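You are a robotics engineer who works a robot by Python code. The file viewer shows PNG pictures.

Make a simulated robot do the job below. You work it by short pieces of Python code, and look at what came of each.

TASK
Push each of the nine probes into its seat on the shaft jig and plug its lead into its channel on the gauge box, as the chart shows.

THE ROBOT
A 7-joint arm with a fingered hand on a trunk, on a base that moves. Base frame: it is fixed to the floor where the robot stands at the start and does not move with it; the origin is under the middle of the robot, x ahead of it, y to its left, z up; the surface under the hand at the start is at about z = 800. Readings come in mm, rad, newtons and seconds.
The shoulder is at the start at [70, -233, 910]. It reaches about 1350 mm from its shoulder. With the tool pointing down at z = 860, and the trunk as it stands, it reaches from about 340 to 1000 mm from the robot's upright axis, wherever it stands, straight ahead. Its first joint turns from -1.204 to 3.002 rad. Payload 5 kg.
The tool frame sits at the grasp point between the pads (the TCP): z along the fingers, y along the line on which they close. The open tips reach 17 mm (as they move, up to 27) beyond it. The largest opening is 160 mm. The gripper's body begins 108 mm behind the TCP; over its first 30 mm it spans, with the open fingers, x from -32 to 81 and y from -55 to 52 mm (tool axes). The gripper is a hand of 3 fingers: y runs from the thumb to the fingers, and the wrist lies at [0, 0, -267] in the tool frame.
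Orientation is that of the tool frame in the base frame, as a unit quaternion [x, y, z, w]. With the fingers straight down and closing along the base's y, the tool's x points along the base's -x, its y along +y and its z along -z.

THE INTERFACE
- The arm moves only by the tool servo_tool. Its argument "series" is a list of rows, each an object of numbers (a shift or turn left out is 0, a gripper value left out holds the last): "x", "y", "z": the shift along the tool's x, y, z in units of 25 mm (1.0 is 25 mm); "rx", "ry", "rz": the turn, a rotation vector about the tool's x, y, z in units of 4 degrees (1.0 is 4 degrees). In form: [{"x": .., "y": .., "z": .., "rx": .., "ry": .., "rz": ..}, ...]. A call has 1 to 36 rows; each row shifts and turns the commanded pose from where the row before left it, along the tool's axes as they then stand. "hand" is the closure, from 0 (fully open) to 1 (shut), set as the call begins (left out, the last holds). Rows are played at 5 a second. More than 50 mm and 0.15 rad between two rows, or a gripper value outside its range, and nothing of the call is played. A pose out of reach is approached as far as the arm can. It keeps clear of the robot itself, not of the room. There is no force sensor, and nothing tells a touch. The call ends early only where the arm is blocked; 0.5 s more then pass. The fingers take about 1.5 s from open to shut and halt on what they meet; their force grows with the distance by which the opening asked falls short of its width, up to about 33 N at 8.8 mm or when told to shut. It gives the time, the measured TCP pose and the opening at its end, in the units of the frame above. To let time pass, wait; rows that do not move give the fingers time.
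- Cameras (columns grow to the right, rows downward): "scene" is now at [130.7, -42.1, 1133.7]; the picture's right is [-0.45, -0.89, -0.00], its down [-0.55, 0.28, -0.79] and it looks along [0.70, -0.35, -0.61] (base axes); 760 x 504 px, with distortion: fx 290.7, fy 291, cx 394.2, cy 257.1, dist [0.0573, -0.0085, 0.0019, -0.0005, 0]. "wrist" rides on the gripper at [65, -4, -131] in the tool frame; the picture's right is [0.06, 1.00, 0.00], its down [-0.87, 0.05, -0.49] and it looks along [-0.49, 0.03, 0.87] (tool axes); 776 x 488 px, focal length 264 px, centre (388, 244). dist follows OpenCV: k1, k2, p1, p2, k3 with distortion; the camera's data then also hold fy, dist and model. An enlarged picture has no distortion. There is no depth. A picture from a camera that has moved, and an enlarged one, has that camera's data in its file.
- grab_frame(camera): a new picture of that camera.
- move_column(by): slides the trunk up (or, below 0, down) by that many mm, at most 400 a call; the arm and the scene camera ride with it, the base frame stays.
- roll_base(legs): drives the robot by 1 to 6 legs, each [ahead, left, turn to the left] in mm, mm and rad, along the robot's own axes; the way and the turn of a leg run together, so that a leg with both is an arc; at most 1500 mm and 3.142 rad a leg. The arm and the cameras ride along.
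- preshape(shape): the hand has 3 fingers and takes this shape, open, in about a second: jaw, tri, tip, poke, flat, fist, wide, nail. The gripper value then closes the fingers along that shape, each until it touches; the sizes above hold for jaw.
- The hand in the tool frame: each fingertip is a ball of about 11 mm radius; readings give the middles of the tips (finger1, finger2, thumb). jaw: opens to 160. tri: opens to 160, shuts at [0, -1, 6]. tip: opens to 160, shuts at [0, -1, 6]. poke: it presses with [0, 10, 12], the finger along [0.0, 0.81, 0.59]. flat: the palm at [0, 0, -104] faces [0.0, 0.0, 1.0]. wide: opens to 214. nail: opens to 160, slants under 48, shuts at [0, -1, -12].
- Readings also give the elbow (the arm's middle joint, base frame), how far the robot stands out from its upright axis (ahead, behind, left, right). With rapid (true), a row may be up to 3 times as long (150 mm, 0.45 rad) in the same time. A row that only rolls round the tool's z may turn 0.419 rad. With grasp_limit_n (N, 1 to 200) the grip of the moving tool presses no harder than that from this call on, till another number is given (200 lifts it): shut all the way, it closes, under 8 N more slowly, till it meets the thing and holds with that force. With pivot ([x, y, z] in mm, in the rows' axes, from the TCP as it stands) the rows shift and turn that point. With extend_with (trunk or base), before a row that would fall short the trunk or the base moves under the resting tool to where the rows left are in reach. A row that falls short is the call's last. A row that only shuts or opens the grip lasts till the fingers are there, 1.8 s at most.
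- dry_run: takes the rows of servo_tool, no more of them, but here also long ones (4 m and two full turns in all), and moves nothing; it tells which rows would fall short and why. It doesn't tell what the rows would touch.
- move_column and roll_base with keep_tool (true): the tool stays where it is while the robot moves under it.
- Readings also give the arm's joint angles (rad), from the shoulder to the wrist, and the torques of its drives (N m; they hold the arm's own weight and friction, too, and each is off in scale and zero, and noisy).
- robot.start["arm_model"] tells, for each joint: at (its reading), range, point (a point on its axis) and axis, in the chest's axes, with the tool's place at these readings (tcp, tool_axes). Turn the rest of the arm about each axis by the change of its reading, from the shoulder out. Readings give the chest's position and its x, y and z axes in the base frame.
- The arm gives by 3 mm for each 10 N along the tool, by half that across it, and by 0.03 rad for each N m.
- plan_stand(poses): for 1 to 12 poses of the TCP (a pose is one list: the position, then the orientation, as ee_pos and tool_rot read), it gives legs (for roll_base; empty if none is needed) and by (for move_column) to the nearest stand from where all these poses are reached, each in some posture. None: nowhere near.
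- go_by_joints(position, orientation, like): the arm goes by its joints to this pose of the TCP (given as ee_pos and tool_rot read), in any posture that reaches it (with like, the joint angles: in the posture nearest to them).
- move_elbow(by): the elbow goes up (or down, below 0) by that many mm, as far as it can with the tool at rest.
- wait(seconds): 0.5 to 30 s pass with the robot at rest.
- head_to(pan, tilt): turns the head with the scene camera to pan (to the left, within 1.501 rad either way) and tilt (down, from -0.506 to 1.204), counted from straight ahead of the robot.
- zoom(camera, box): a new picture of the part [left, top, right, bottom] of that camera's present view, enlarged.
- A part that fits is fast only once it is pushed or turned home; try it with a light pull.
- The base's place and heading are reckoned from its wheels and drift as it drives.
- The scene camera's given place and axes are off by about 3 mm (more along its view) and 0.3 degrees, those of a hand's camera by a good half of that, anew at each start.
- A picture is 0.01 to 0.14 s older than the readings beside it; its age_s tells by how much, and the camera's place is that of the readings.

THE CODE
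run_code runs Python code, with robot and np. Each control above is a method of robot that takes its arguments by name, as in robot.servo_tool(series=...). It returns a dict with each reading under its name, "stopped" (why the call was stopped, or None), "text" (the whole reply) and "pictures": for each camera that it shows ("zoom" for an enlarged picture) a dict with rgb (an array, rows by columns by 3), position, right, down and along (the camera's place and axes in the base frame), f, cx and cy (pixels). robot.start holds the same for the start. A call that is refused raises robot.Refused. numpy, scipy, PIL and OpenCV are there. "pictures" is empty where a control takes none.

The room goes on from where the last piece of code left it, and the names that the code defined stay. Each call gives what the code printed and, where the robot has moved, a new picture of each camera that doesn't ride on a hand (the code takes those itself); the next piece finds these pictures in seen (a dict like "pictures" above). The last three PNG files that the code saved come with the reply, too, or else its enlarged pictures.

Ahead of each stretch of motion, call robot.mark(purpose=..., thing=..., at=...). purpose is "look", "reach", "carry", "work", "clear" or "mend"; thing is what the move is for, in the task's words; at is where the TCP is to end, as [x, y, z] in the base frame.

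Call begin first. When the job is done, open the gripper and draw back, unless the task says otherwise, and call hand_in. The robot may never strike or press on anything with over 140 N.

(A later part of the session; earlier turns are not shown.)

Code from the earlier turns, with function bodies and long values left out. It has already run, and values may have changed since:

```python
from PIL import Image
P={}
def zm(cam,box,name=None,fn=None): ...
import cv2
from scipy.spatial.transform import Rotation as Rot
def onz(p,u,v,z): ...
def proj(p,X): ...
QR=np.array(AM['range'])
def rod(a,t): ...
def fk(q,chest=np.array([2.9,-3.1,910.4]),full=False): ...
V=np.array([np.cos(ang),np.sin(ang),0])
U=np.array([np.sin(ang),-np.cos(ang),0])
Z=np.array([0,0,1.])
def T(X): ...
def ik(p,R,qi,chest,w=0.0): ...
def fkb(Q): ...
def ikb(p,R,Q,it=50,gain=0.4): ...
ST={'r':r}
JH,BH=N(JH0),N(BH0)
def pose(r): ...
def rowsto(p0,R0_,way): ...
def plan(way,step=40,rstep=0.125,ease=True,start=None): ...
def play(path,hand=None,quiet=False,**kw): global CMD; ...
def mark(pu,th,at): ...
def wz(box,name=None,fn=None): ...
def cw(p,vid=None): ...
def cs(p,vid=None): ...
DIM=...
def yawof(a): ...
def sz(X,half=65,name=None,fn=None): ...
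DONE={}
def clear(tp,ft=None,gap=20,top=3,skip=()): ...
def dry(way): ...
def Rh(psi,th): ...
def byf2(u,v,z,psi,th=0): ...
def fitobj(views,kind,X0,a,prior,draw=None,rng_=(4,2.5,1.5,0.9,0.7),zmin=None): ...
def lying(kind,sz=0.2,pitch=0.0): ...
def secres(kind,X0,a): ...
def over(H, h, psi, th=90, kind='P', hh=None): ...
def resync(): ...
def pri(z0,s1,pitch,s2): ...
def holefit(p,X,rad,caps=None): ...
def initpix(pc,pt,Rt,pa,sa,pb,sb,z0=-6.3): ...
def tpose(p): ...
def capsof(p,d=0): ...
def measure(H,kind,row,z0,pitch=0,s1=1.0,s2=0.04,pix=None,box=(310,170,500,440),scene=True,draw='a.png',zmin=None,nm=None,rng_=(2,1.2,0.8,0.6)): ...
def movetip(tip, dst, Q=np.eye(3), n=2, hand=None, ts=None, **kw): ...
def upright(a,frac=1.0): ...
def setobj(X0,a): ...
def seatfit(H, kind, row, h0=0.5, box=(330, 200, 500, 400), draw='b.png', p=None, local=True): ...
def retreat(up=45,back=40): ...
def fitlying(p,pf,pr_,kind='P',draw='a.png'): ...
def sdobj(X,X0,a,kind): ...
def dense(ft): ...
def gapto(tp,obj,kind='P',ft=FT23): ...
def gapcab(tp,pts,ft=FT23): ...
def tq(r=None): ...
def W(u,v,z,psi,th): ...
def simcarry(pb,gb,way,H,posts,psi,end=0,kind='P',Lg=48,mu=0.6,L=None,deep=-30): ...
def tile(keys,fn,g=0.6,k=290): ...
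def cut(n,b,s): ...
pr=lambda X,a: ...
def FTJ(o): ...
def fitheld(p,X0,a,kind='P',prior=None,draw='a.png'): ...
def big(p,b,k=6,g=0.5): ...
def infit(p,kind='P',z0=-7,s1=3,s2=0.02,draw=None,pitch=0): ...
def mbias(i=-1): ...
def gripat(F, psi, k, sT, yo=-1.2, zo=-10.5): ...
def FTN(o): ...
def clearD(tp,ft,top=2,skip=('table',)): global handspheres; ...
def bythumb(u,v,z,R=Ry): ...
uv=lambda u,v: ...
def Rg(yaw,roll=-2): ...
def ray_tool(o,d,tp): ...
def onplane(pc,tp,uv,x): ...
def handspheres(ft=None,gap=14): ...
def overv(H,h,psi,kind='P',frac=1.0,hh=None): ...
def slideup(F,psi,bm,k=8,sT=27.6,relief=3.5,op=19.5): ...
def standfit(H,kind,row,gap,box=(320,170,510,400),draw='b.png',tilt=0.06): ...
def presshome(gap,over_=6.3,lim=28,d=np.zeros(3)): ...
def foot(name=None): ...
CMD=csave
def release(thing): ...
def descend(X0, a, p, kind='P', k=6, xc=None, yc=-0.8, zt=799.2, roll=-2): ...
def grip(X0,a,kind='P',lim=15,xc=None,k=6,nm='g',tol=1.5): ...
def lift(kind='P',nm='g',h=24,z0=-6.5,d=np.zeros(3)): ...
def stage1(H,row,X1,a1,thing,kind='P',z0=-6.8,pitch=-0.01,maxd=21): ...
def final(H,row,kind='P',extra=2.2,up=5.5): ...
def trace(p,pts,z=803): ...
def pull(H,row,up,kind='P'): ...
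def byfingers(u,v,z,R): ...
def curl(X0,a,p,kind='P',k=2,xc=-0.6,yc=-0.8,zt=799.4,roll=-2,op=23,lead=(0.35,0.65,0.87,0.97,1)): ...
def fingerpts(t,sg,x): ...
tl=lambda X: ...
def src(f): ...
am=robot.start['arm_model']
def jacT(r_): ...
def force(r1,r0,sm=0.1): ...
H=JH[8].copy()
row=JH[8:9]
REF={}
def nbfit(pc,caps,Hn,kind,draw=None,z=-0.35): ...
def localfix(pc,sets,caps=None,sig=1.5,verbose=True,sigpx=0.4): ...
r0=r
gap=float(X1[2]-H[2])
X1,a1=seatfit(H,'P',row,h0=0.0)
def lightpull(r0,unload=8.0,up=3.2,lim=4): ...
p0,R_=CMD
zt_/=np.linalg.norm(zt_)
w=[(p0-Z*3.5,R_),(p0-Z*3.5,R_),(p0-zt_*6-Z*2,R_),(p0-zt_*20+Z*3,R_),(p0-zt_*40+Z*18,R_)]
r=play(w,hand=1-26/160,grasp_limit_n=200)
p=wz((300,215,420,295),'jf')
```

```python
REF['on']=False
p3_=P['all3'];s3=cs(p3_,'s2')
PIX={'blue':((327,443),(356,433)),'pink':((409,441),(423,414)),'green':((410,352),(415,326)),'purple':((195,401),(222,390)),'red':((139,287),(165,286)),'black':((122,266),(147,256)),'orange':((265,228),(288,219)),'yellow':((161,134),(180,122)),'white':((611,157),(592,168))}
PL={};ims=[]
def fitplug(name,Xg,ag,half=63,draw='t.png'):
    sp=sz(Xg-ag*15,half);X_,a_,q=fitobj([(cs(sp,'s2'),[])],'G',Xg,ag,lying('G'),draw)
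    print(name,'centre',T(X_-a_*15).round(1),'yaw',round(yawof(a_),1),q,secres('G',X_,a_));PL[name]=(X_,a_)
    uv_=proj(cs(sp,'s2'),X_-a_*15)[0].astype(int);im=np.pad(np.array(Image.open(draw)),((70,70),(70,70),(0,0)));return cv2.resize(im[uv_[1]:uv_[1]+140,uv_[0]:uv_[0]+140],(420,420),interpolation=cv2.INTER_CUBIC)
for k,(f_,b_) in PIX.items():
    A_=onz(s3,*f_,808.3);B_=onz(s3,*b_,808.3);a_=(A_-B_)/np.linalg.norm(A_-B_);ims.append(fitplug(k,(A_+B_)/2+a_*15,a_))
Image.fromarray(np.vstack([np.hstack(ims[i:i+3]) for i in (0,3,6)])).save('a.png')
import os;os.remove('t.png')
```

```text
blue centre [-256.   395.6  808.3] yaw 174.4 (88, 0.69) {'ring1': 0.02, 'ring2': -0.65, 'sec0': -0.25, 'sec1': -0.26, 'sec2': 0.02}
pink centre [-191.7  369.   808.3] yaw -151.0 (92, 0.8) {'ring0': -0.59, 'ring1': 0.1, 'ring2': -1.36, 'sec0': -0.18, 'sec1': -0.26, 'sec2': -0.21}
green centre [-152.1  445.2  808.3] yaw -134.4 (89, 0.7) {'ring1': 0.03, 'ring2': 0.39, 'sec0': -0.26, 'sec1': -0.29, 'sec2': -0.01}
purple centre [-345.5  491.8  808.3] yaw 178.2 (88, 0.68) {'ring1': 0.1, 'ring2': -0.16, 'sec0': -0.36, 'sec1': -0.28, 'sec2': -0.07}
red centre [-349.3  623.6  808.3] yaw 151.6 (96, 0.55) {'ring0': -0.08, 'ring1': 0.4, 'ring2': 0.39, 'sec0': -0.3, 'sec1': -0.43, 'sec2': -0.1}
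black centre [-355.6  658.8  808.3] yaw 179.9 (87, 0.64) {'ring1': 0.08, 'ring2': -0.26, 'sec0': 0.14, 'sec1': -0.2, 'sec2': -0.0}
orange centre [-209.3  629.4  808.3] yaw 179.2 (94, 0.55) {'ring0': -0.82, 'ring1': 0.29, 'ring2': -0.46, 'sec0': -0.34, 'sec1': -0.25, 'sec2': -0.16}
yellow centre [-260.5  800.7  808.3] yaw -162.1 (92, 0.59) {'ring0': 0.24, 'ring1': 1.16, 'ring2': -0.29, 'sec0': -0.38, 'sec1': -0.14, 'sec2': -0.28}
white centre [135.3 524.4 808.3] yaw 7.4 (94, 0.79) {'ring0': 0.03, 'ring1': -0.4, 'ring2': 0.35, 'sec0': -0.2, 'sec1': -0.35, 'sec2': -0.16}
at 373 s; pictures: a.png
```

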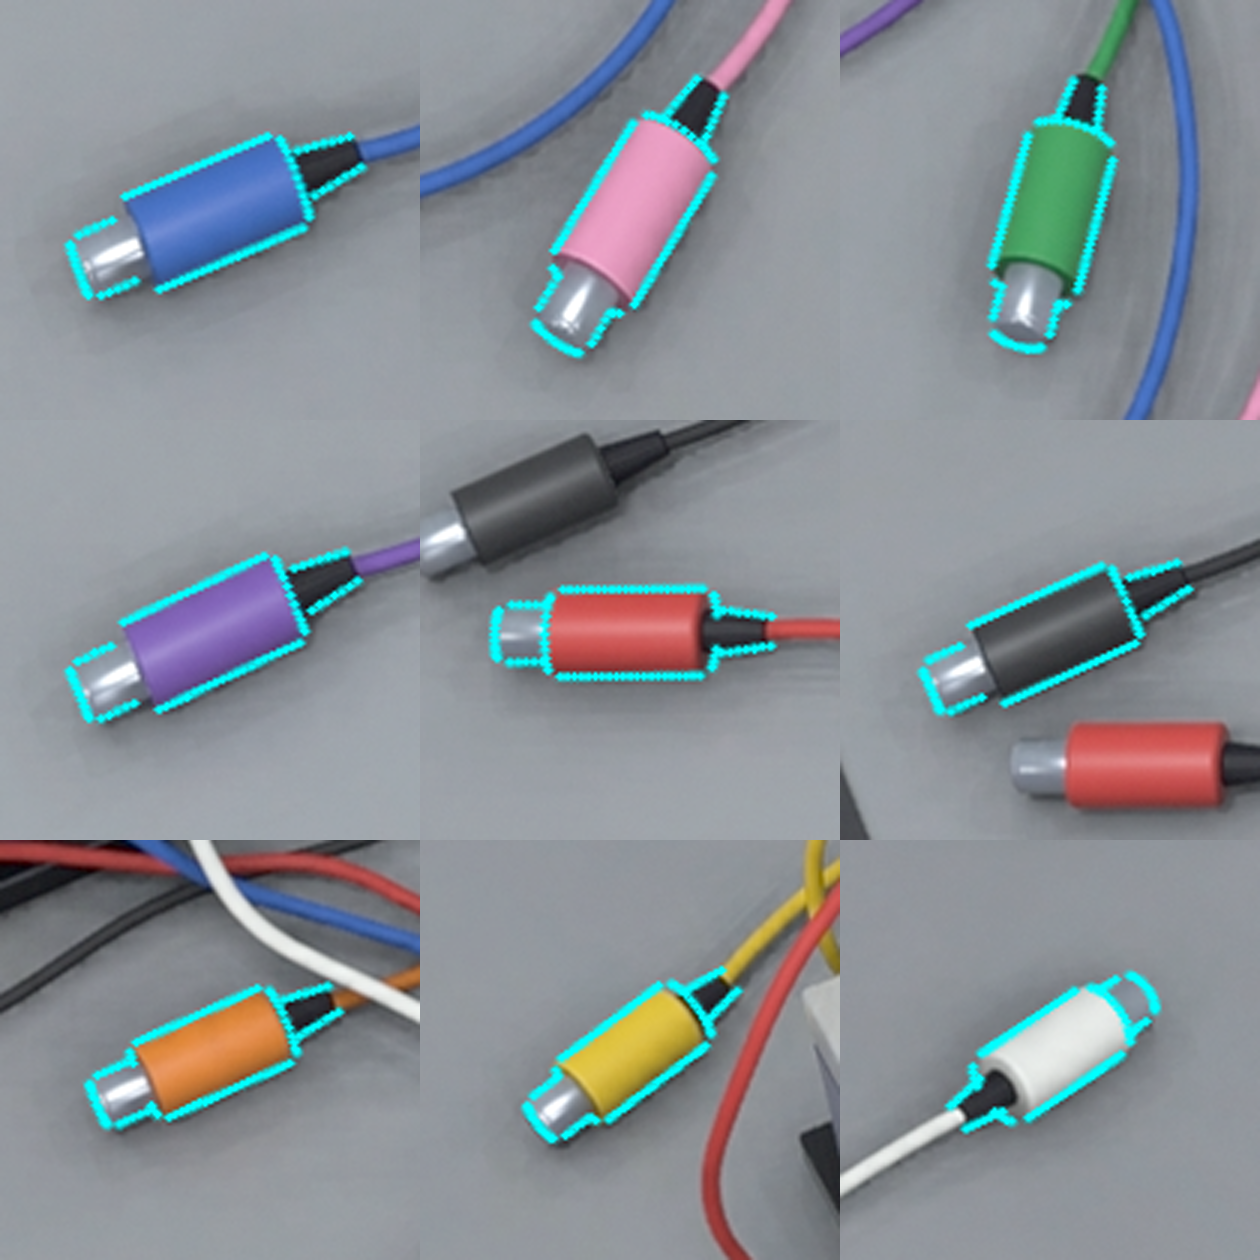

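```python
r=ST['r'];print(r["joints allow a turn about the tool's z of"],r['joint angles'],T(np.array(r['elbow'])),T(np.array([70,-233,910.])))
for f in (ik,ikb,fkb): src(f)
Cb=PL['blue'][0]-PL['blue'][1]*15
back=[W(40,640,980,-30,60),W(-80,540,1000,45,15),W(-200,440,940,130,3),W(-256,396,830,180,0)]
for nm_,fw in (('ccw',[W(-230,420,950,190,0),W(-100,520,1000,250,10),W(50,620,1000,300,40),W(132,700,950,314,85),W(138,718,885,314,90)]),):
    path=plan(back+fw,step=150,rstep=0.3) if False else back+fw
    print(nm_,robot.dry_run(series=rowsto(CMD[0],CMD[1],path))['text'])
```

```text
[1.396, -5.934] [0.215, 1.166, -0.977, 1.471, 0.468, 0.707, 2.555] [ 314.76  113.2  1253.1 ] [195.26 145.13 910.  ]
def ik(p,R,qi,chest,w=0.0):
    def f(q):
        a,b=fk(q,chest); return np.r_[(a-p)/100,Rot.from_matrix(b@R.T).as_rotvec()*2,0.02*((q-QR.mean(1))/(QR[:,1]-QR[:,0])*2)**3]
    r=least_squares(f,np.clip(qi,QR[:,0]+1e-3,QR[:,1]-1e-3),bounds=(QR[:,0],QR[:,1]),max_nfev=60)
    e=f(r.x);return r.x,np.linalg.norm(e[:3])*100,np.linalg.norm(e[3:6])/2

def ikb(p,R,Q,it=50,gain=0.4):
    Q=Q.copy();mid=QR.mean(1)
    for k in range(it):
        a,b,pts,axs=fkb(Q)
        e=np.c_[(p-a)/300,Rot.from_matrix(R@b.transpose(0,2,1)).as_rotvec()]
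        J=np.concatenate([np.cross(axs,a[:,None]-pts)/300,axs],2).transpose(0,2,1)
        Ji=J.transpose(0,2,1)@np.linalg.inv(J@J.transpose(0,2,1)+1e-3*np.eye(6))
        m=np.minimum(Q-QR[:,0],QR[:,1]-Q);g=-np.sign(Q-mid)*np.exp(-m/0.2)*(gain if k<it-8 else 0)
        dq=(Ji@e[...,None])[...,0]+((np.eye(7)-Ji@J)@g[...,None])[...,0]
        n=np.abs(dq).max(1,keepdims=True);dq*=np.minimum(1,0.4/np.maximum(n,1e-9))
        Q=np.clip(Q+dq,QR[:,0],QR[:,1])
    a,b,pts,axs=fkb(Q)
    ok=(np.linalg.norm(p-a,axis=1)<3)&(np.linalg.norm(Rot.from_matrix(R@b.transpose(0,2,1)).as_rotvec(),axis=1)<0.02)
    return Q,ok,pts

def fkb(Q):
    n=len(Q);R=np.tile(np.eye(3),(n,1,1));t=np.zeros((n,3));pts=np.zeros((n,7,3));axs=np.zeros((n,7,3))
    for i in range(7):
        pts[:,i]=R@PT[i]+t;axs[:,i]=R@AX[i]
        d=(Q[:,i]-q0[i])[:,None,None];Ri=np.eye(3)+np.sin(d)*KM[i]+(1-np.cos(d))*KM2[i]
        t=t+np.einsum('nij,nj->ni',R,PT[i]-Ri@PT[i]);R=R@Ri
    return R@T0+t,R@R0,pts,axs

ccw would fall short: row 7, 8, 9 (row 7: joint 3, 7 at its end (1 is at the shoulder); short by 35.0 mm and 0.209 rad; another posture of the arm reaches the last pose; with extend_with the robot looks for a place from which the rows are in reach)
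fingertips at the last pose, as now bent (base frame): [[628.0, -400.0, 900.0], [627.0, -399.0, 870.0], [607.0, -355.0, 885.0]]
at 373 s; pictures: scene
```

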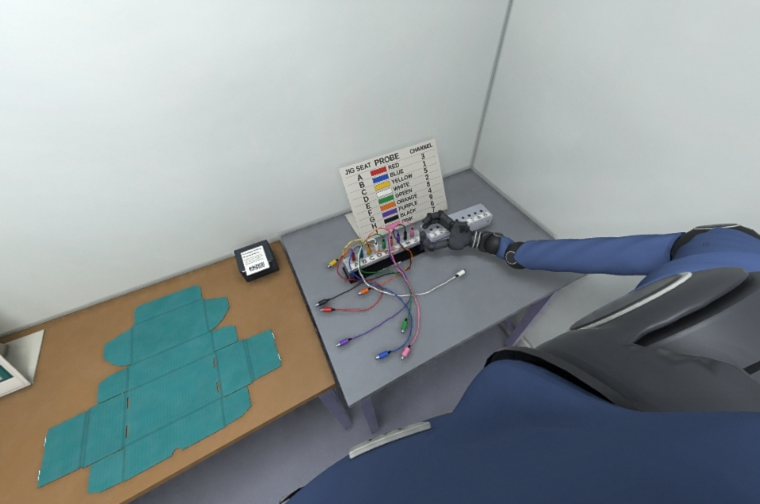

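```python
r=ST['r'];CH=np.array(r['chest position']);CA=np.array(r['chest axes']).T;print(CH,CA.round(2),QR)
rng=np.random.default_rng(0)
def sols(tp,n=500,wide=True):
    global QR
    Q0=QR.copy()
    if wide: QR=Q0.copy();QR[6]=(-6,6)
    Q=rng.uniform(Q0[:,0],Q0[:,1],(n,7));Q,ok,pts=ikb(CA.T@(tp[0]-CH),CA.T@tp[1],Q,it=60,gain=0.0);QR=Q0
    Q=Q[ok];E=T(pts[ok][:,3]@CA.T+CH);return Q,E
for ch in (0,4,8):
    tp=gripat(BH[ch],-46,8,23);Q,E=sols(tp);Q[:,6]%=2*np.pi;o=np.argsort(Q[:,6]);print('ch',ch+1,len(Q))
    for i in o[np.linspace(0,len(o)-1,12).astype(int)]: print(Q[i].round(2),E[i].round())
```

```text
[ 121.3  399.  1491.9] [[ 0.94  0.35 -0.  ]
 [-0.35  0.94 -0.01]
 [-0.    0.01  1.  ]] [[-1.15  2.97]
 [-0.4   2.57]
 [-2.57  2.57]
 [ 0.03  2.51]
 [-1.47  1.47]
 [-2.01  2.01]
 [-3.    3.  ]]
ch 1 235
[ 0.08  0.95 -0.46  1.21 -0.14  0.93  0.01] [ 260.  102. 1152.]
[ 0.14  1.   -0.67  1.21  0.14  0.93  0.21] [ 275.  117. 1177.]
[ 0.25  1.05 -0.92  1.19  0.42  0.9   0.41] [ 285.  140. 1199.]
[ 0.5   1.07 -1.41  1.12  0.86  0.8   0.72] [ 289.  193. 1228.]
[ 0.69  1.04 -1.77  1.05  1.11  0.68  0.9 ] [ 281.  236. 1243.]
[ 0.86  0.98 -2.15  0.98  1.34  0.5   1.05] [ 265.  283. 1254.]
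[ 0.94  0.93 -2.39  0.92  1.47  0.35  1.12] [ 250.  314. 1259.]
[ 0.21  0.51  0.51  0.93 -1.47  0.35  5.38] [ 102.  175. 1026.]
[ 0.19  0.53  0.45  0.94 -1.42  0.41  5.41] [ 111.  167. 1029.]
[ 0.1   0.68  0.12  1.07 -1.06  0.71  5.64] [ 171.  121. 1063.]
[ 0.05  0.84 -0.2   1.17 -0.55  0.88  6.  ] [ 228.   97. 1113.]
[ 0.07  0.94 -0.44  1.21 -0.16  0.93  6.28] [ 258.  101. 1150.]
ch 5 223
[ 0.2   0.98 -0.52  0.93 -0.2   1.16  0.  ] [ 269.  139. 1173.]
[ 0.22  1.   -0.63  0.94  0.02  1.16  0.18] [ 273.  141. 1180.]
[ 0.23  1.   -0.71  0.94  0.17  1.16  0.3 ] [ 275.  144. 1184.]
[ 0.3   1.01 -0.9   0.9   0.5   1.14  0.56] [ 275.  160. 1189.]
[ 0.37  1.   -1.07  0.83  0.77  1.12  0.79] [ 269.  179. 1188.]
[ 0.48  0.95 -1.32  0.67  1.14  1.05  1.12] [ 248.  215. 1177.]
[ 0.53  0.83 -1.43  0.41  1.44  1.02  1.43] [ 205.  252. 1144.]
[ 0.53  0.83 -1.43  0.4   1.45  1.03  1.43] [ 204.  253. 1143.]
[ 0.49  0.81 -0.27  0.42 -1.44  1.02  5.19] [ 216.  260. 1161.]
[ 0.48  0.82 -0.26  0.43 -1.43  1.01  5.21] [ 217.  256. 1160.]
[ 0.23  0.91 -0.33  0.84 -0.73  1.12  5.86] [ 251.  158. 1155.]
[ 0.2   0.97 -0.52  0.93 -0.22  1.16  6.27] [ 268.  139. 1172.]
ch 9 306
[ 0.52  0.91 -0.83  0.39 -0.21  1.52  0.02] [ 242.  246. 1186.]
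[ 0.48  0.9  -0.83  0.4   0.16  1.52  0.35] [ 236.  237. 1173.]
[ 0.53  0.82 -0.85  0.25  0.46  1.6   0.63] [ 207.  267. 1155.]
[ 0.58  0.77 -0.85  0.11  0.49  1.68  0.67] [ 185.  296. 1151.]
[ 0.58  0.77 -0.85  0.12  0.49  1.67  0.67] [ 187.  294. 1152.]
[ 0.57  0.78 -0.85  0.15  0.49  1.66  0.67] [ 190.  289. 1152.]
[ 0.57  0.78 -0.85  0.14  0.49  1.67  0.67] [ 189.  291. 1152.]
[ 0.77  0.7   1.99  0.18  0.49 -1.85  2.9 ] [ 202.  317. 1188.]
[ 0.79  0.61  2.22  0.36 -0.31 -1.93  3.64] [ 160.  341. 1161.]
[ 0.67  0.84 -0.99  0.15 -0.5   1.66  6.04] [ 211.  306. 1190.]
[ 0.65  0.86 -0.96  0.2  -0.48  1.63  6.05] [ 219.  294. 1191.]
[ 0.53  0.91 -0.84  0.38 -0.24  1.53  6.28] [ 241.  249. 1187.]
at 373 s; pictures: none, as the robot has not moved
```

```python
r=ST['r'];print(r['chest position'],r['chest axes'],r['robot x, y, heading'],r['ee_pos'],r['elbow']);print(r['text'])
a_,b_,pts,_=fkb(np.array([r['joint angles']]));print(CH+CA@a_[0],CH+CA@pts[0,3],(CA@b_[0]).round(2),pose(r)[1].round(2));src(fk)
```

```text
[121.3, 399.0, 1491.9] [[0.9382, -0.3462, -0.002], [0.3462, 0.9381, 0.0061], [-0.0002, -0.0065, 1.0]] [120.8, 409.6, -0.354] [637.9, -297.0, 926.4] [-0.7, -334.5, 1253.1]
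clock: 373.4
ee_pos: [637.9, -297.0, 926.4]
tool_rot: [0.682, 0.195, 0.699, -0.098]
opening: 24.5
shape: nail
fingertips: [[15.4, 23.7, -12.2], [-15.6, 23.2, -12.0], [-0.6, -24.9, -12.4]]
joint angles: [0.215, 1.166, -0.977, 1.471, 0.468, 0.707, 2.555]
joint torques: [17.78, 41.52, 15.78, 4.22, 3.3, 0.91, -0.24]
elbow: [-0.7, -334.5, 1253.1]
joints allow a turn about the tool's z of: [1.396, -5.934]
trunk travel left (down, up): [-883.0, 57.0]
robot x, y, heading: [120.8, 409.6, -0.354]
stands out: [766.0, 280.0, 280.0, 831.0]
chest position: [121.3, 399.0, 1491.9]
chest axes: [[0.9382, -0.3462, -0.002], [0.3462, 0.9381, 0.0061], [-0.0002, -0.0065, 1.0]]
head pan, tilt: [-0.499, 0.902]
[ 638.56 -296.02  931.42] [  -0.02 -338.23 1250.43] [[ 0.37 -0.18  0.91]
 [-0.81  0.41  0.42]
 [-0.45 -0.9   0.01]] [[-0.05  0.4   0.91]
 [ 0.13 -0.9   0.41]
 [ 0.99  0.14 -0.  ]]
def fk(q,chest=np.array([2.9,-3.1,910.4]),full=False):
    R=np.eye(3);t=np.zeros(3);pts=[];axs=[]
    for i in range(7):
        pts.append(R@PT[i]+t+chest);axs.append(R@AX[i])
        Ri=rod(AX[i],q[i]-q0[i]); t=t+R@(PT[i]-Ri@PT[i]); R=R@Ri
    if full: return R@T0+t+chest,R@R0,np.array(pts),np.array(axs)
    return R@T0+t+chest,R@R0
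at 373 s; pictures: none, as the robot has not moved
```

```python
R0=np.array(am['tool_axes']).T;T0=np.array(am['tcp']);q0=np.array(am['at'])
a_,b_,pts,_=fkb(np.array([r['joint angles']]));print(CH+CA@a_[0],(CA@b_[0]).round(2))
print('shoulder',T(CH+CA@pts[0,1]))
for ch in (0,4,8):
    tp=gripat(BH[ch],-46,8,23);Q,E=sols(tp);Q[:,6]%=2*np.pi;o=np.argsort(Q[:,6]);print('ch',ch+1,len(Q))
    for i in o[np.linspace(0,len(o)-1,10).astype(int)]: print(Q[i].round(2),E[i].round())
```

```text
[ 638.56 -296.02  931.42] [[-0.05  0.4   0.91]
 [ 0.13 -0.9   0.41]
 [ 0.99  0.14 -0.  ]]
shoulder [-185.46   44.04 1491.66]
ch 1 226
[ 0.21  0.51  0.51  0.93 -1.47  0.34  1.28] [ 102.  175. 1026.]
[ 0.17  0.56  0.38  0.98 -1.36  0.46  1.35] [ 123.  156. 1034.]
[ 0.06  0.78 -0.06  1.14 -0.79  0.81  1.73] [ 206.  103. 1092.]
[ 0.05  0.9  -0.32  1.2  -0.36  0.9   2.03] [ 247.   97. 1135.]
[ 0.13  1.   -0.63  1.22  0.07  0.92  2.34] [ 275.  113. 1175.]
[ 0.36  1.07 -1.13  1.17  0.6   0.86  2.71] [ 291.  161. 1216.]
[ 0.65  1.06 -1.67  1.09  1.02  0.72  3.01] [ 287.  222. 1243.]
[ 0.84  1.01 -2.08  1.01  1.27  0.55  3.18] [ 273.  272. 1257.]
[ 0.96  0.93 -2.41  0.94  1.46  0.35  3.29] [ 252.  316. 1264.]
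[ 0.97  0.93 -2.43  0.93  1.47  0.33  3.29] [ 250.  319. 1264.]
ch 5 239
[ 0.5   0.81 -0.24  0.4  -1.47  0.98  1.06] [ 215.  263. 1162.]
[ 0.49  0.81 -0.23  0.42 -1.45  0.97  1.08] [ 216.  258. 1160.]
[ 0.32  0.86 -0.24  0.7  -1.1   1.04  1.43] [ 235.  192. 1148.]
[ 0.2   0.95 -0.43  0.91 -0.46  1.14  1.98] [ 263.  144. 1167.]
[ 0.22  1.   -0.65  0.95  0.04  1.15  2.37] [ 276.  141. 1184.]
[ 0.31  1.02 -0.92  0.9   0.5   1.13  2.74] [ 277.  160. 1194.]
[ 0.49  0.96 -1.34  0.69  1.13  1.04  3.28] [ 254.  215. 1184.]
[ 0.55  0.84 -1.51  0.41  1.46  0.97  3.62] [ 208.  254. 1149.]
[ 0.55  0.84 -1.5   0.4   1.47  0.98  3.62] [ 207.  255. 1148.]
[ 0.55  0.84 -1.5   0.4   1.47  0.98  3.62] [ 207.  255. 1148.]
ch 9 317
[ 0.68  0.83 -1.02  0.14 -0.53  1.66  1.9 ] [ 210.  311. 1193.]
[ 0.66  0.86 -0.98  0.2  -0.52  1.62  1.91] [ 220.  297. 1194.]
[ 0.6   0.89 -0.91  0.29 -0.45  1.57  1.98] [ 233.  274. 1194.]
[ 0.49  0.92 -0.83  0.43 -0.06  1.5   2.33] [ 246.  235. 1184.]
[ 0.49  0.89 -0.85  0.38  0.29  1.52  2.66] [ 232.  240. 1169.]
[ 0.55  0.8  -0.87  0.2   0.52  1.62  2.87] [ 199.  277. 1154.]
[ 0.58  0.77 -0.87  0.12  0.53  1.67  2.88] [ 187.  294. 1152.]
[ 0.58  0.78 -0.87  0.13  0.53  1.67  2.88] [ 188.  292. 1152.]
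[ 0.79  0.67  1.95  0.23  0.5  -1.88  5.07] [ 192.  329. 1187.]
[ 0.69  0.68  2.28  0.14 -0.53 -1.83  6.02] [ 189.  292. 1152.]
at 373 s; pictures: none, as the robot has not moved
```

```python
DIM['G'].update(r=7.8,L=29.5,secs=[(-27.5,-2,7.8,7.8),(1.5,8,5.05,5.05),(-39.5,-31.5,2.6,3.7)],rings=[(-0.5,7.5,1),(-28.9,7.4,-1),(9.9,4.7,1)],tip=10.6,solid=[(-29.5,0,7.8),(0,10.3,5.05),(-41,-29.5,3.1)])
SK=8;STT=24.8
def plugpose(X,a,z,k=SK,sT=STT):
    R=Rg(yawof(a)+k);A=X-a*sT;pos=A-R@np.array([0,-0.9,0]);pos[2]=z;return pos,R
_=fitplug('blue',*PL['blue']);_=fitplug('pink',*PL['pink'])
Xg,ag=PL['blue'];g=plugpose(Xg,ag,799.3);hv=plugpose(Xg,ag,829)
print(T(g[0]),gapto(g,PL['pink'],'G',FTN(25)),gapto(g,PL['blue'],'G',FTN(25)),gapto(g,PL['green'],'G',FTN(25)))
way=[W(85,655,948,-35,76),W(20,550,965,22,32),W(-125,445,930,112,6),(hv[0]+Z*35+U*12+V*3,Rh(174,0)),hv]
path=plan(way,rstep=0.14);print(len(path),dry(path));print([clear(x,FTN(24),top=1)[0] for x in path[:12]])
```

```text
blue centre [-254.6  395.7  808.1] yaw 174.7 (97, 0.79) {'ring0': -0.27, 'ring1': 0.42, 'ring2': 0.01, 'sec0': -0.16, 'sec1': -0.17, 'sec2': 0.13}
pink centre [-191.6  369.   808.1] yaw -150.6 (90, 0.92) {'ring0': -0.3, 'ring1': 0.11, 'ring2': 0.01, 'sec0': 0.03, 'sec1': -0.25, 'sec2': 0.13}
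[-244.84  393.87  799.3 ] (3.0, 'f1tip') (4.3, 'thtip') (61.6, 'thd')
34 every row is in reach
fingertips at the last pose, as now bent (base frame): [[430.0, 91.0, 844.0], [440.0, 119.0, 844.0], [481.0, 90.0, 843.0]]
[(34.3, 'jig', 'f2tip'), (45.2, 'jig', 'f2tip'), (57.1, 'jig', 'f2tip'), (65.0, 'jig', 'f2tip'), (72.4, 'jig', 'f2tip'), (79.5, 'jig', 'f2tip'), (84.0, 'jig', 'f2k1'), (88.3, 'jig', 'f2k1'), (90.6, 'J', 'f2k1'), (94.6, 'J', 'f2k1'), (97.5, 'J', 'f2k2'), (99.0, 'table', 'f2tip')]
at 373 s; pictures: scene, t.png
```

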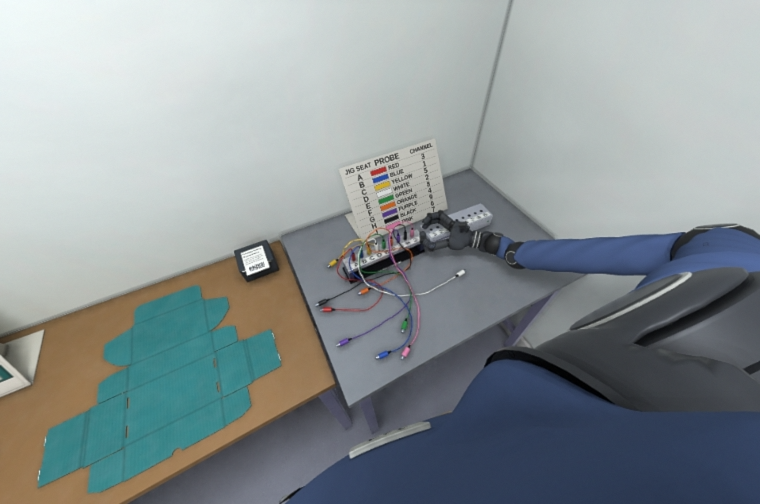

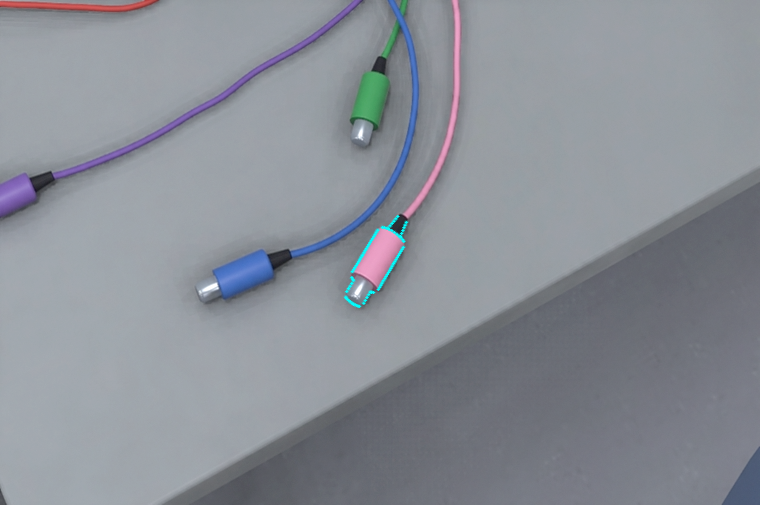

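```python
mark('reach','plug of the blue lead',g[0])
r=play(path)
p=wz((290,150,520,350),'hov');Xg,ag=fitheld(p,Xg,ag,'G')
```

```text
t 380.6 T [-248.9  397.3  831. ] err [-4.1  3.4  2. ] erot [-0.07  0.5  -0.29] open 25.0 q [1.25, 0.71, -2.01, 2.22, -1.18, -0.55, -0.17] trunk 57.0
centre in tool [-7.02  1.65 22.57] [-0.99 -0.13  0.01] tcp [-249.4  397.5  830.6] (90, 0.94) {'ring0': 0.01, 'ring1': 0.43, 'ring2': -0.08, 'sec0': 0.17, 'sec1': 0.14, 'sec2': 0.03}
at 381 s; pictures: scene, a.png
```

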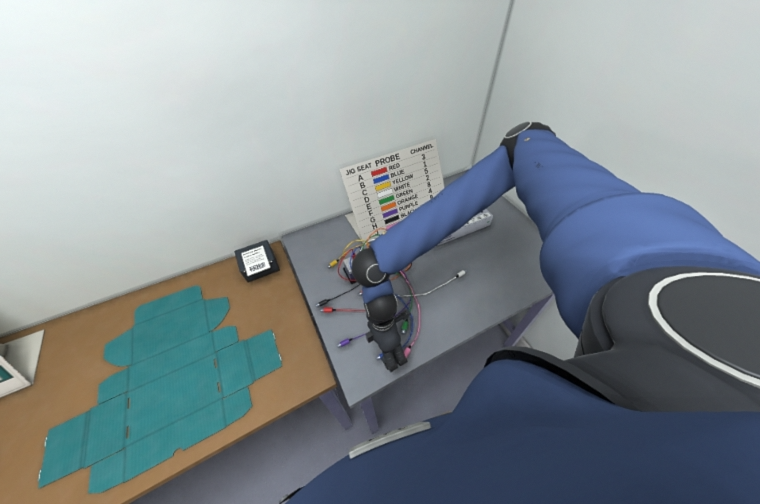

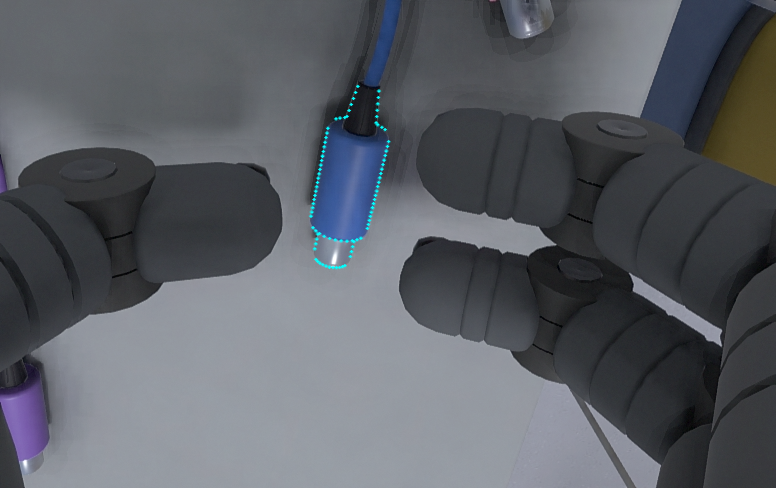

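```python
DIM['G'].update(r=8.0,L=29.0,secs=[(-27,-2,8.0,8.0),(1.5,8,5.2,5.2),(-39.5,-31.5,2.6,3.7)],rings=[(-0.5,7.7,1),(-28.5,7.6,-1),(9.9,4.8,1)],tip=10.6,solid=[(-29,0,8),(0,10.3,5.2),(-41,-29,3.1)])
pz=wz((335,170,465,260));Xg,ag=fitheld(pz,Xg,ag,'G',draw='a.png');Image.fromarray(np.clip((pz['rgb']/255.)**0.7*265,0,255).astype(np.uint8)).save('b.png')
pc=cw(pz)
for s_ in (11,10,0,-29,-40,-41,-42): print(s_,proj(pc,Xg+ag*s_)[0].round(1))
```

```text
centre in tool [-7.27  1.68 22.47] [-0.99 -0.13  0.01] tcp [-249.4  397.5  830.6] (83, 0.98) {'ring0': -0.07, 'ring1': 0.24, 'ring2': -0.22, 'sec0': -0.03, 'sec1': -0.14, 'sec2': 0.13}
11 [287.1 471.6]
10 [288.5 465. ]
0 [303.4 397.1]
-29 [351.5 177.1]
-40 [372.1  83.1]
-41 [374.   74.3]
-42 [376.   65.4]
at 381 s; pictures: a.png, b.png
```

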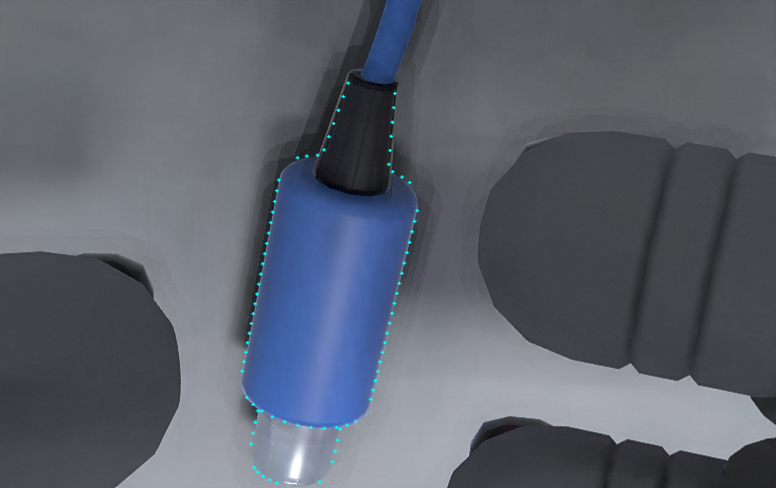

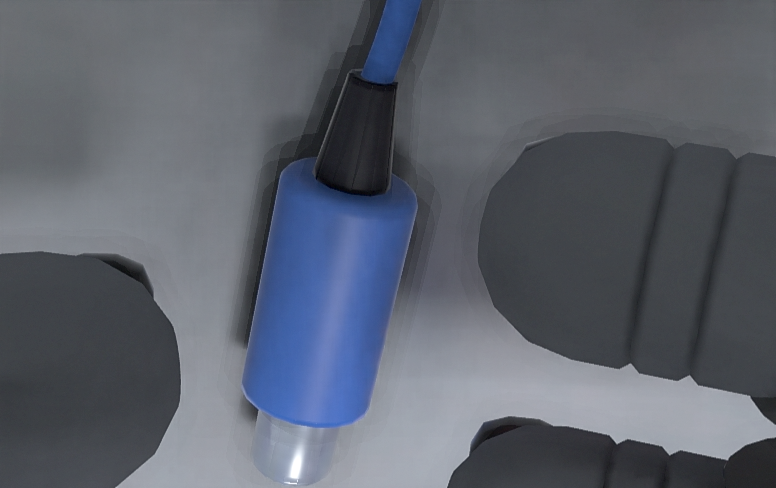

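```python
DIM['G'].update(L=28.8,secs=[(-27,-2,8.0,8.0),(1.5,8,5.1,5.1),(-39.5,-31.5,2.7,3.85)],rings=[(-0.5,7.7,1),(-28.3,7.6,-1),(9.75,4.75,1)],tip=10.4,solid=[(-28.8,0,8),(0,10.2,5.1),(-41,-28.8,3.2)])
def gx(sT=None,k=None):
    sT=STT if sT is None else sT;k=np.radians(SK if k is None else k);d=DIM['G']['L']/2-sT;return d*np.cos(k),-0.9+d*np.sin(k)
def sinfo(X,a,tp,ft):
    pt,Rt=tp;o=[]
    for f_ in ft:
        d=pt+Rt@np.array(f_)-X;s=-d@a;o.append((round(float(s),1),round(float(np.linalg.norm(d+a*s)),1)))
    return o
def gripG(X0,a,nm='g',lim=15,sT=None,tol=1.2):
    p=wz((310,150,500,340),nm+'a');X0,a=fitheld(p,X0,a,'G',draw=None);L=DIM['G']['L'];c=ST['h'][0]-ST['h'][1]*L/2;xc,yc=gx(sT)
    p0,R_=CMD;dx=c[0]-xc;d=R_[:,0]*dx if abs(dx)>tol else 0*Z
    r=play([(p0+d-Z*0.5,R_)]*2,hand=1.0,grasp_limit_n=lim);print(r['fingertips'],tq())
    p=wz((310,150,500,340),nm+'b');pt,Rt=tpose(p);C=X0-a*L/2;C=C+Rt[:,1]*(yc-0.3-(C-pt)@Rt[:,1])
    X0,a=fitheld(p,C+a*L/2,a,'G',draw='b.png');print('s,r of tips',sinfo(X0,a,(pt,Rt),r['fingertips']));tile([nm+'a',nm+'b'],'a.png');return X0,a
Xg,ag=fitheld(p,Xg,ag,'G',draw=None)
r=descend(Xg,ag,p,'G',k=SK,xc=gx()[0],yc=gx()[1],zt=799.3)
Xg,ag=gripG(Xg,ag,'bl')
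```

```text
centre in tool [-7.21  1.61 22.44] [-0.99 -0.14  0.01] tcp [-249.4  397.5  830.6] (89, 0.98) {'ring0': -0.09, 'ring1': 0.11, 'ring2': 0.06, 'sec0': -0.04, 'sec1': 0.08, 'sec2': -0.1}
descend [  3.1  -4.6 -31.5] [ 0.2 -0.6  0.2]
t 381.7 T [-246.5  392.   799.9] err [-4.7  2.8  2.4] erot [-0.09  0.56 -0.12] open 25.0 q [1.2, 0.7, -2.02, 2.17, -1.14, -0.59, -0.22] trunk 57.0
centre in tool [-11.27  -2.24  -7.81] [-0.99 -0.14 -0.01] tcp [-246.3  393.1  800.5] (89, 0.93) {'ring0': -0.05, 'ring1': 0.13, 'ring2': 0.0, 'sec0': -0.08, 'sec1': -0.01, 'sec2': -0.05}
t 383.2 T [-245.8  392.8  799.5] err [-4.   3.6  2.5] erot [ 0.07  0.59 -0.12] open 7.7 q [1.2, 0.7, -2.02, 2.17, -1.14, -0.59, -0.22] trunk 57.0
[[15.0, 8.6, -12.3], [-15.0, 15.2, -12.0], [-0.4, -19.5, -13.7]] [31.16  4.03 11.04  7.    0.06  0.22 -0.34]
centre in tool [-11.67  -1.2   -8.33] [-1.    0.08  0.  ] tcp [-245.2  392.3  800. ] (54, 0.91) {'ring0': -0.02, 'ring1': -0.04, 'ring2': 0.16, 'sec0': 0.02, 'sec1': -0.07}
s,r of tips [(40.2, 12.5), (9.8, 16.5), (27.1, 18.1)]
at 383 s; pictures: scene, b.png, a.png
```

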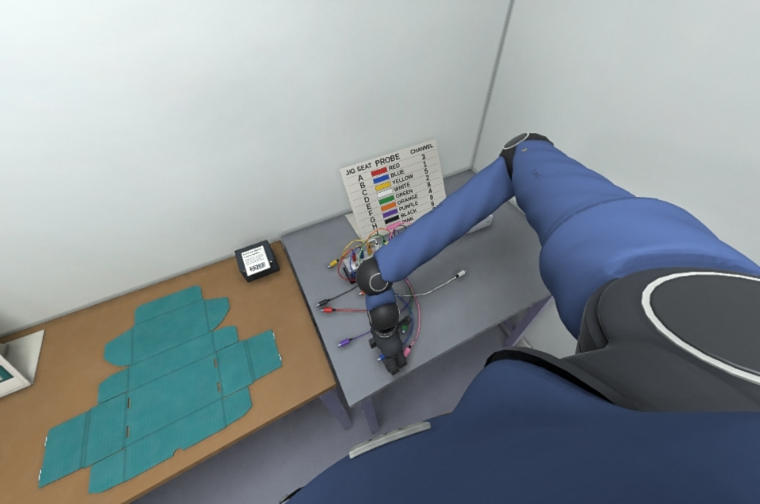

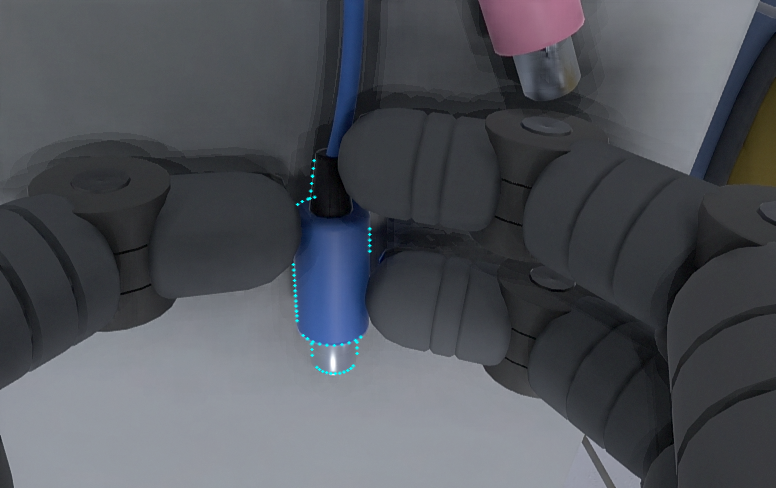

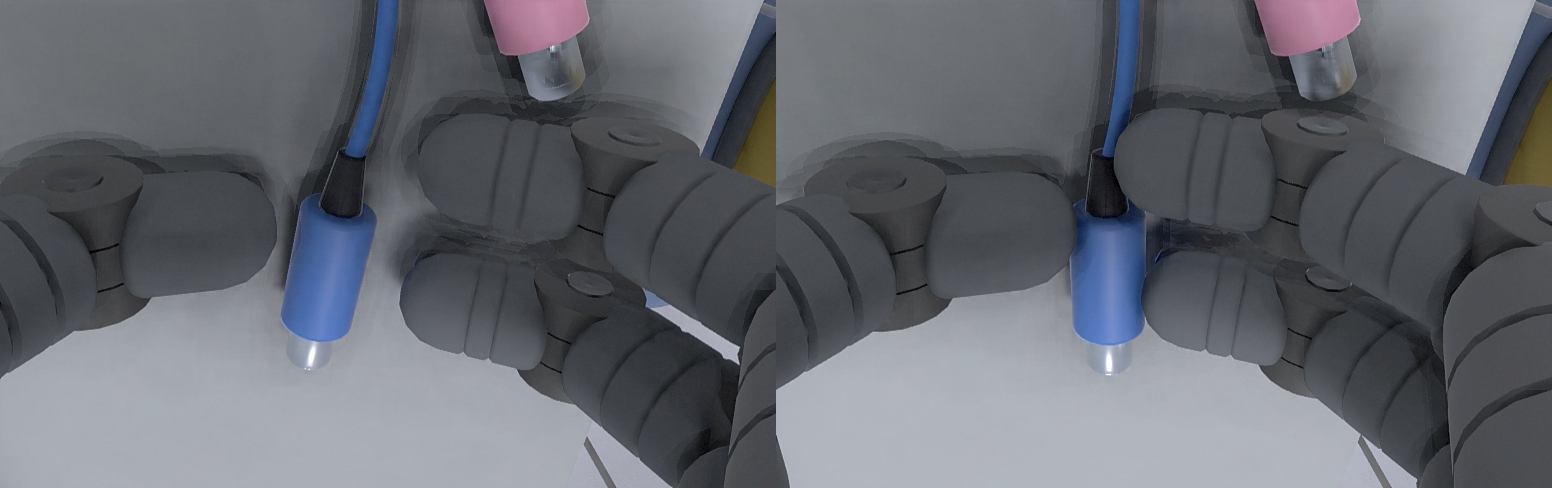

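```python
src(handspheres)
def inspose(H,h,psi,k,sT,y0=-1.0,z0=-8.3,pitch=0):
    R=Rh(psi,90-pitch)@rod(Z,-np.radians(k));return H+Z*(h+sT)-R@np.array([0,y0,z0]),R
for k in (-4.6,0,3,6,8):
    for sT in (24,26):
        ft=[[15,13,-12.3],[-15,14,-12],[0,-18.5,-13.5]];tp=inspose(BH[0],0,-46,k,sT)
        print(k,sT,clearD(tp,ft,top=3),sinfo(BH[0],-Z,tp,ft))
```

```text
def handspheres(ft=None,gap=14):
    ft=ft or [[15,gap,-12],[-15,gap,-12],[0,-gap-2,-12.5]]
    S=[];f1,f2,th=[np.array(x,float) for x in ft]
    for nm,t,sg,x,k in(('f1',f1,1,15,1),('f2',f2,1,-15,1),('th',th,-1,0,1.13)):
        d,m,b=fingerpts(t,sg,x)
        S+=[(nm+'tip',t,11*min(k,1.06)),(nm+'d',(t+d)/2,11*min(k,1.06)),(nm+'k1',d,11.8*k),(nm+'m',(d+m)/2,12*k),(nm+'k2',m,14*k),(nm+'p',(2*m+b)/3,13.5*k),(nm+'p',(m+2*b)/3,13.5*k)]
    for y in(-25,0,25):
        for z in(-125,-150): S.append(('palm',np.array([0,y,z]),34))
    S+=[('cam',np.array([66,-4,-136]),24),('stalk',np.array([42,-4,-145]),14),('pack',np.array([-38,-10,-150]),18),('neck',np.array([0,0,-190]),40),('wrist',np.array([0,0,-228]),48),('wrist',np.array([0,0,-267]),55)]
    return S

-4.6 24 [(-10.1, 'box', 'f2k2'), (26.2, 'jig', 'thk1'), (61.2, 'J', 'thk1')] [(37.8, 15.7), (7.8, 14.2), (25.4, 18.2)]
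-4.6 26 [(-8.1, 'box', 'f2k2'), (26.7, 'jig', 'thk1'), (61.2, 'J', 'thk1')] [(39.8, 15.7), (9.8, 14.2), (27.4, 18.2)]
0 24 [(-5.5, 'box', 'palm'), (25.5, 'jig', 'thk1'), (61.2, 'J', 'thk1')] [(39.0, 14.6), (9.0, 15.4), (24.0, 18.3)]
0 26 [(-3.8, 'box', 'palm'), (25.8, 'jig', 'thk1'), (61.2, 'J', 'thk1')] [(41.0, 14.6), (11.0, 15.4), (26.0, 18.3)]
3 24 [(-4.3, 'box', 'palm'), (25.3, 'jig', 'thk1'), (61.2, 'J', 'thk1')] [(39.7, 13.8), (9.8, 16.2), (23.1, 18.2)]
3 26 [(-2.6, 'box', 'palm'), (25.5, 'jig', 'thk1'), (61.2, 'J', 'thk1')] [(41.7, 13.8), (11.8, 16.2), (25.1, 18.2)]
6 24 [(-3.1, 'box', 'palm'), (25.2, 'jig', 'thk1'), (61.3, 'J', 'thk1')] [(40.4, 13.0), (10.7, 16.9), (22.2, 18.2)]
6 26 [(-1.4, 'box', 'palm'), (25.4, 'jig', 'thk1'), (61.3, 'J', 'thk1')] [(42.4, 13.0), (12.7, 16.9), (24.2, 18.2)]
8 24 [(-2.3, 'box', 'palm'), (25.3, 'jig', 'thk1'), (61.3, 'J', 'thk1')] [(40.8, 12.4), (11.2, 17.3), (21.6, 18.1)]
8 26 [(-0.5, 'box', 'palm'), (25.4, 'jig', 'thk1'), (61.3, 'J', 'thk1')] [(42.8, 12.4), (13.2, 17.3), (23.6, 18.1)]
at 383 s; pictures: none, as the robot has not moved
```

```python
D0=dict(DONE);DONE['n']=(BH[0].copy(),'G')
for psi in (-46,-49,-52,-55):
    for k,sT in ((4,26),(6,26),(8,25.5)):
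        ft=[[15,13,-12.3],[-15,14,-12],[0,-18.5,-13.5]];tp=inspose(BH[1],0,psi,k,sT)
        print(psi,k,sT,clearD(tp,ft,top=2),clearD(tp,FTN(20),top=2))
DONE.pop('n')
print([ (i+1,clearD(inspose(BH[i],0,-50,6,26),ft,top=1)) for i in range(9)])
print(dry([W(-100,500,1000,100,5),W(100,600,1000,0,40),inspose(BH[0],0,-50,6,26),inspose(BH[4],0,-50,6,26),inspose(BH[6],0,-50,6,26),inspose(BH[7],0,-50,6,26),inspose(BH[8],0,-50,6,26)]))
```

```text
-46 4 26 [(-2.1, 'box', 'palm'), (7.6, 'n', 'thtip')] [(-2.1, 'box', 'palm'), (6.7, 'n', 'thtip')]
-46 6 26 [(-1.3, 'box', 'palm'), (7.6, 'n', 'thtip')] [(-1.3, 'box', 'palm'), (6.7, 'n', 'thtip')]
-46 8 25.5 [(-0.9, 'box', 'palm'), (7.6, 'n', 'thtip')] [(-0.9, 'box', 'palm'), (6.7, 'n', 'thtip')]
-49 4 26 [(0.7, 'box', 'f2p'), (6.6, 'n', 'thtip')] [(0.8, 'box', 'palm'), (5.6, 'n', 'thtip')]
-49 6 26 [(1.5, 'box', 'f2tip'), (6.6, 'n', 'thtip')] [(1.6, 'box', 'palm'), (5.6, 'n', 'thtip')]
-49 8 25.5 [(1.6, 'box', 'f2tip'), (6.7, 'n', 'thtip')] [(1.9, 'box', 'palm'), (5.6, 'n', 'thtip')]
-52 4 26 [(0.7, 'box', 'f2p'), (5.7, 'n', 'thtip')] [(0.8, 'box', 'f2p'), (4.5, 'n', 'thtip')]
-52 6 26 [(1.5, 'box', 'f2tip'), (5.7, 'n', 'thtip')] [(2.2, 'box', 'f2tip'), (4.5, 'n', 'thtip')]
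-52 8 25.5 [(1.6, 'box', 'f2tip'), (5.7, 'n', 'thtip')] [(2.5, 'box', 'f2tip'), (4.5, 'n', 'thtip')]
-55 4 26 [(0.7, 'box', 'f2p'), (4.7, 'n', 'thtip')] [(0.8, 'box', 'f2p'), (3.4, 'n', 'thtip')]
-55 6 26 [(1.5, 'box', 'f2tip'), (4.8, 'n', 'thtip')] [(2.2, 'box', 'f2tip'), (3.4, 'n', 'thtip')]
-55 8 25.5 [(1.6, 'box', 'f2tip'), (4.8, 'n', 'thtip')] [(2.5, 'box', 'f2tip'), (3.4, 'n', 'thtip')]
[(1, [(1.5, 'box', 'f2tip')]), (2, [(1.5, 'box', 'f2tip')]), (3, [(1.5, 'box', 'f2tip')]), (4, [(1.5, 'box', 'f2tip')]), (5, [(1.5, 'box', 'f2tip')]), (6, [(1.5, 'box', 'f2tip')]), (7, [(1.5, 'box', 'f2tip')]), (8, [(1.5, 'box', 'f2tip')]), (9, [(-13.6, 'wall', 'wrist')])]
every row is in reach
fingertips at the last pose, as now bent (base frame): [[543.0, -600.0, 901.0], [546.0, -608.0, 871.0], [532.0, -576.0, 883.0]]
at 383 s; pictures: scene
```

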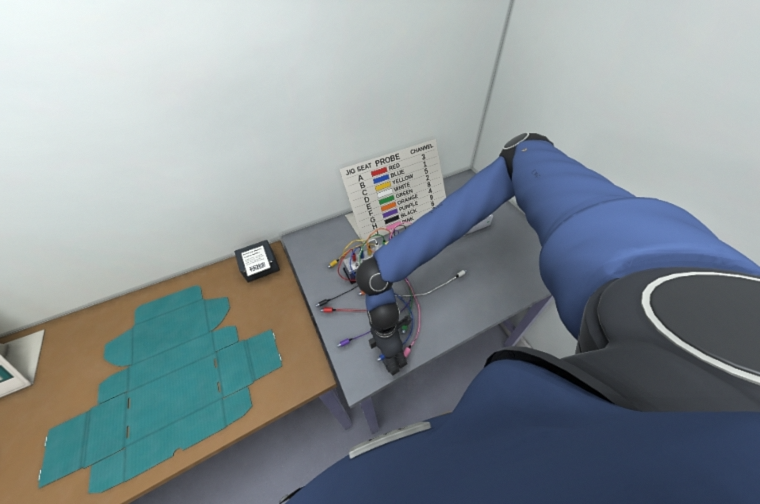

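```python
SK=7;STT=25.8
pt,Rt=tpose(P['blb']);p0,R_=CMD
Rn=Rg(yawof(ag)+SK);Cc=Xg-ag*DIM['G']['L']/2;pos=Cc-Rn@np.array([*gx(),0]);d=pos-pt;d[2]=0;rv=Rot.from_matrix(Rn@Rt.T).as_rotvec();rv=Z*(rv@Z);print(T(d),np.degrees(rv),gapto((pos*[1,1,0]+Z*799.3,Rn),PL['pink'],'G',FTN(20)))
mark('mend','pinch the blue plug anew at a better angle',pos)
r=play([(p0+Z*1.0,R_),(p0+Z*2+d*0.5,Rot.from_rotvec(rv*0.5).as_matrix()@R_),(p0+Z*1.5+d,Rot.from_rotvec(rv).as_matrix()@R_),(p0+d,Rot.from_rotvec(rv).as_matrix()@R_)],hand=1-21/160,grasp_limit_n=200)
p=wz((310,150,500,340),'bla');Xg,ag=fitheld(p,Xg,ag,'G');print(r['fingertips'],sinfo(Xg,ag,tpose(p),r['fingertips']))
```

```text
[-0.18  1.48  0.  ] [ 0.    0.   11.54] (-1.5, 'f1d')
t 385.0 T [-245.9  393.7  800.2] err [-3.9  3.   3.2] erot [-0.08  0.5  -0.48] open 21.0 q [1.21, 0.7, -2.03, 2.17, -1.14, -0.59, -0.41] trunk 57.0
centre in tool [-11.33  -0.41  -8.08] [-0.98 -0.19 -0.01] tcp [-244.5  393.5  800.2] (88, 0.95) {'ring0': -0.08, 'ring1': 0.25, 'ring2': -0.04, 'sec0': -0.04, 'sec1': 0.11, 'sec2': 0.19}
[[14.9, 21.0, -11.4], [-15.1, 20.2, -11.9], [0.3, -23.0, -12.7]] [(44.1, 16.5), (14.5, 21.3), (21.6, 24.8)]
at 385 s; pictures: scene, a.png
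```

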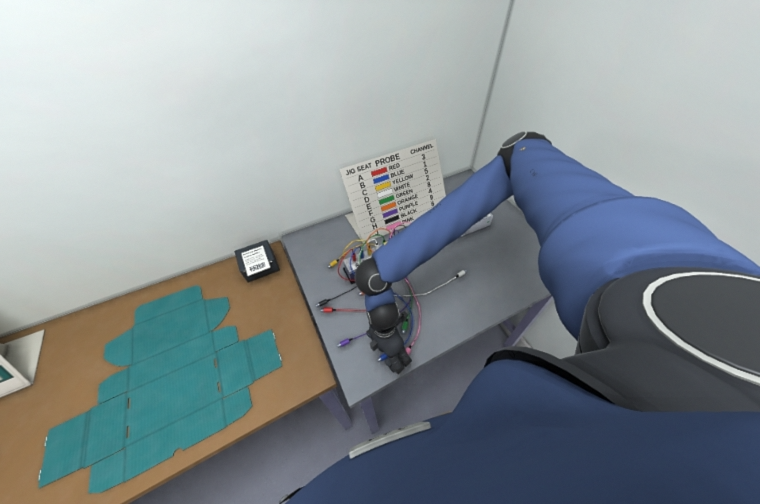

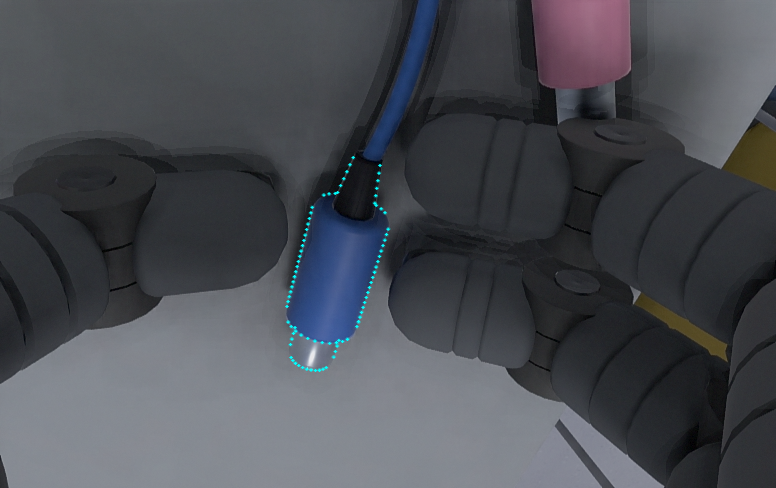

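```python
p0,R_=CMD;rA=ST['r']
r=play([(p0-Z*1.5-R_[:,0]*0.0+R_[:,1]*0.8,R_)]*3,hand=1-5/160,grasp_limit_n=200);print(r['fingertips'],force(r,rA)[0])
p=wz((310,150,500,340),'blb');pt,Rt=tpose(p);C=Xg-ag*14.4;C=C+Rt[:,1]*(-2.3-(C-pt)@Rt[:,1])
Xg,ag=fitheld(p,C+ag*14.4,ag,'G');print(sinfo(Xg,ag,tpose(p),r['fingertips']))
```

```text
t 386.8 T [-244.8  392.5  798.1] err [-3.1  2.6  2.6] erot [ 0.07  0.55 -0.48] open 8.1 q [1.2, 0.7, -2.03, 2.17, -1.14, -0.6, -0.41] trunk 57.0
[[15.4, 12.5, -12.1], [-14.9, 13.4, -12.2], [-0.3, -15.3, -13.8]] [-0.7 -1.3 -3.8]
centre in tool [-11.29  -1.    -9.77] [-0.99 -0.15 -0.01] tcp [-244.4  392.9  798.6] (52, 0.9) {'ring0': -0.05, 'ring2': 0.05, 'sec0': -0.0, 'sec1': 0.07}
[(42.8, 9.6), (13.0, 15.0), (23.1, 16.3)]
at 387 s; pictures: scene, a.png
```

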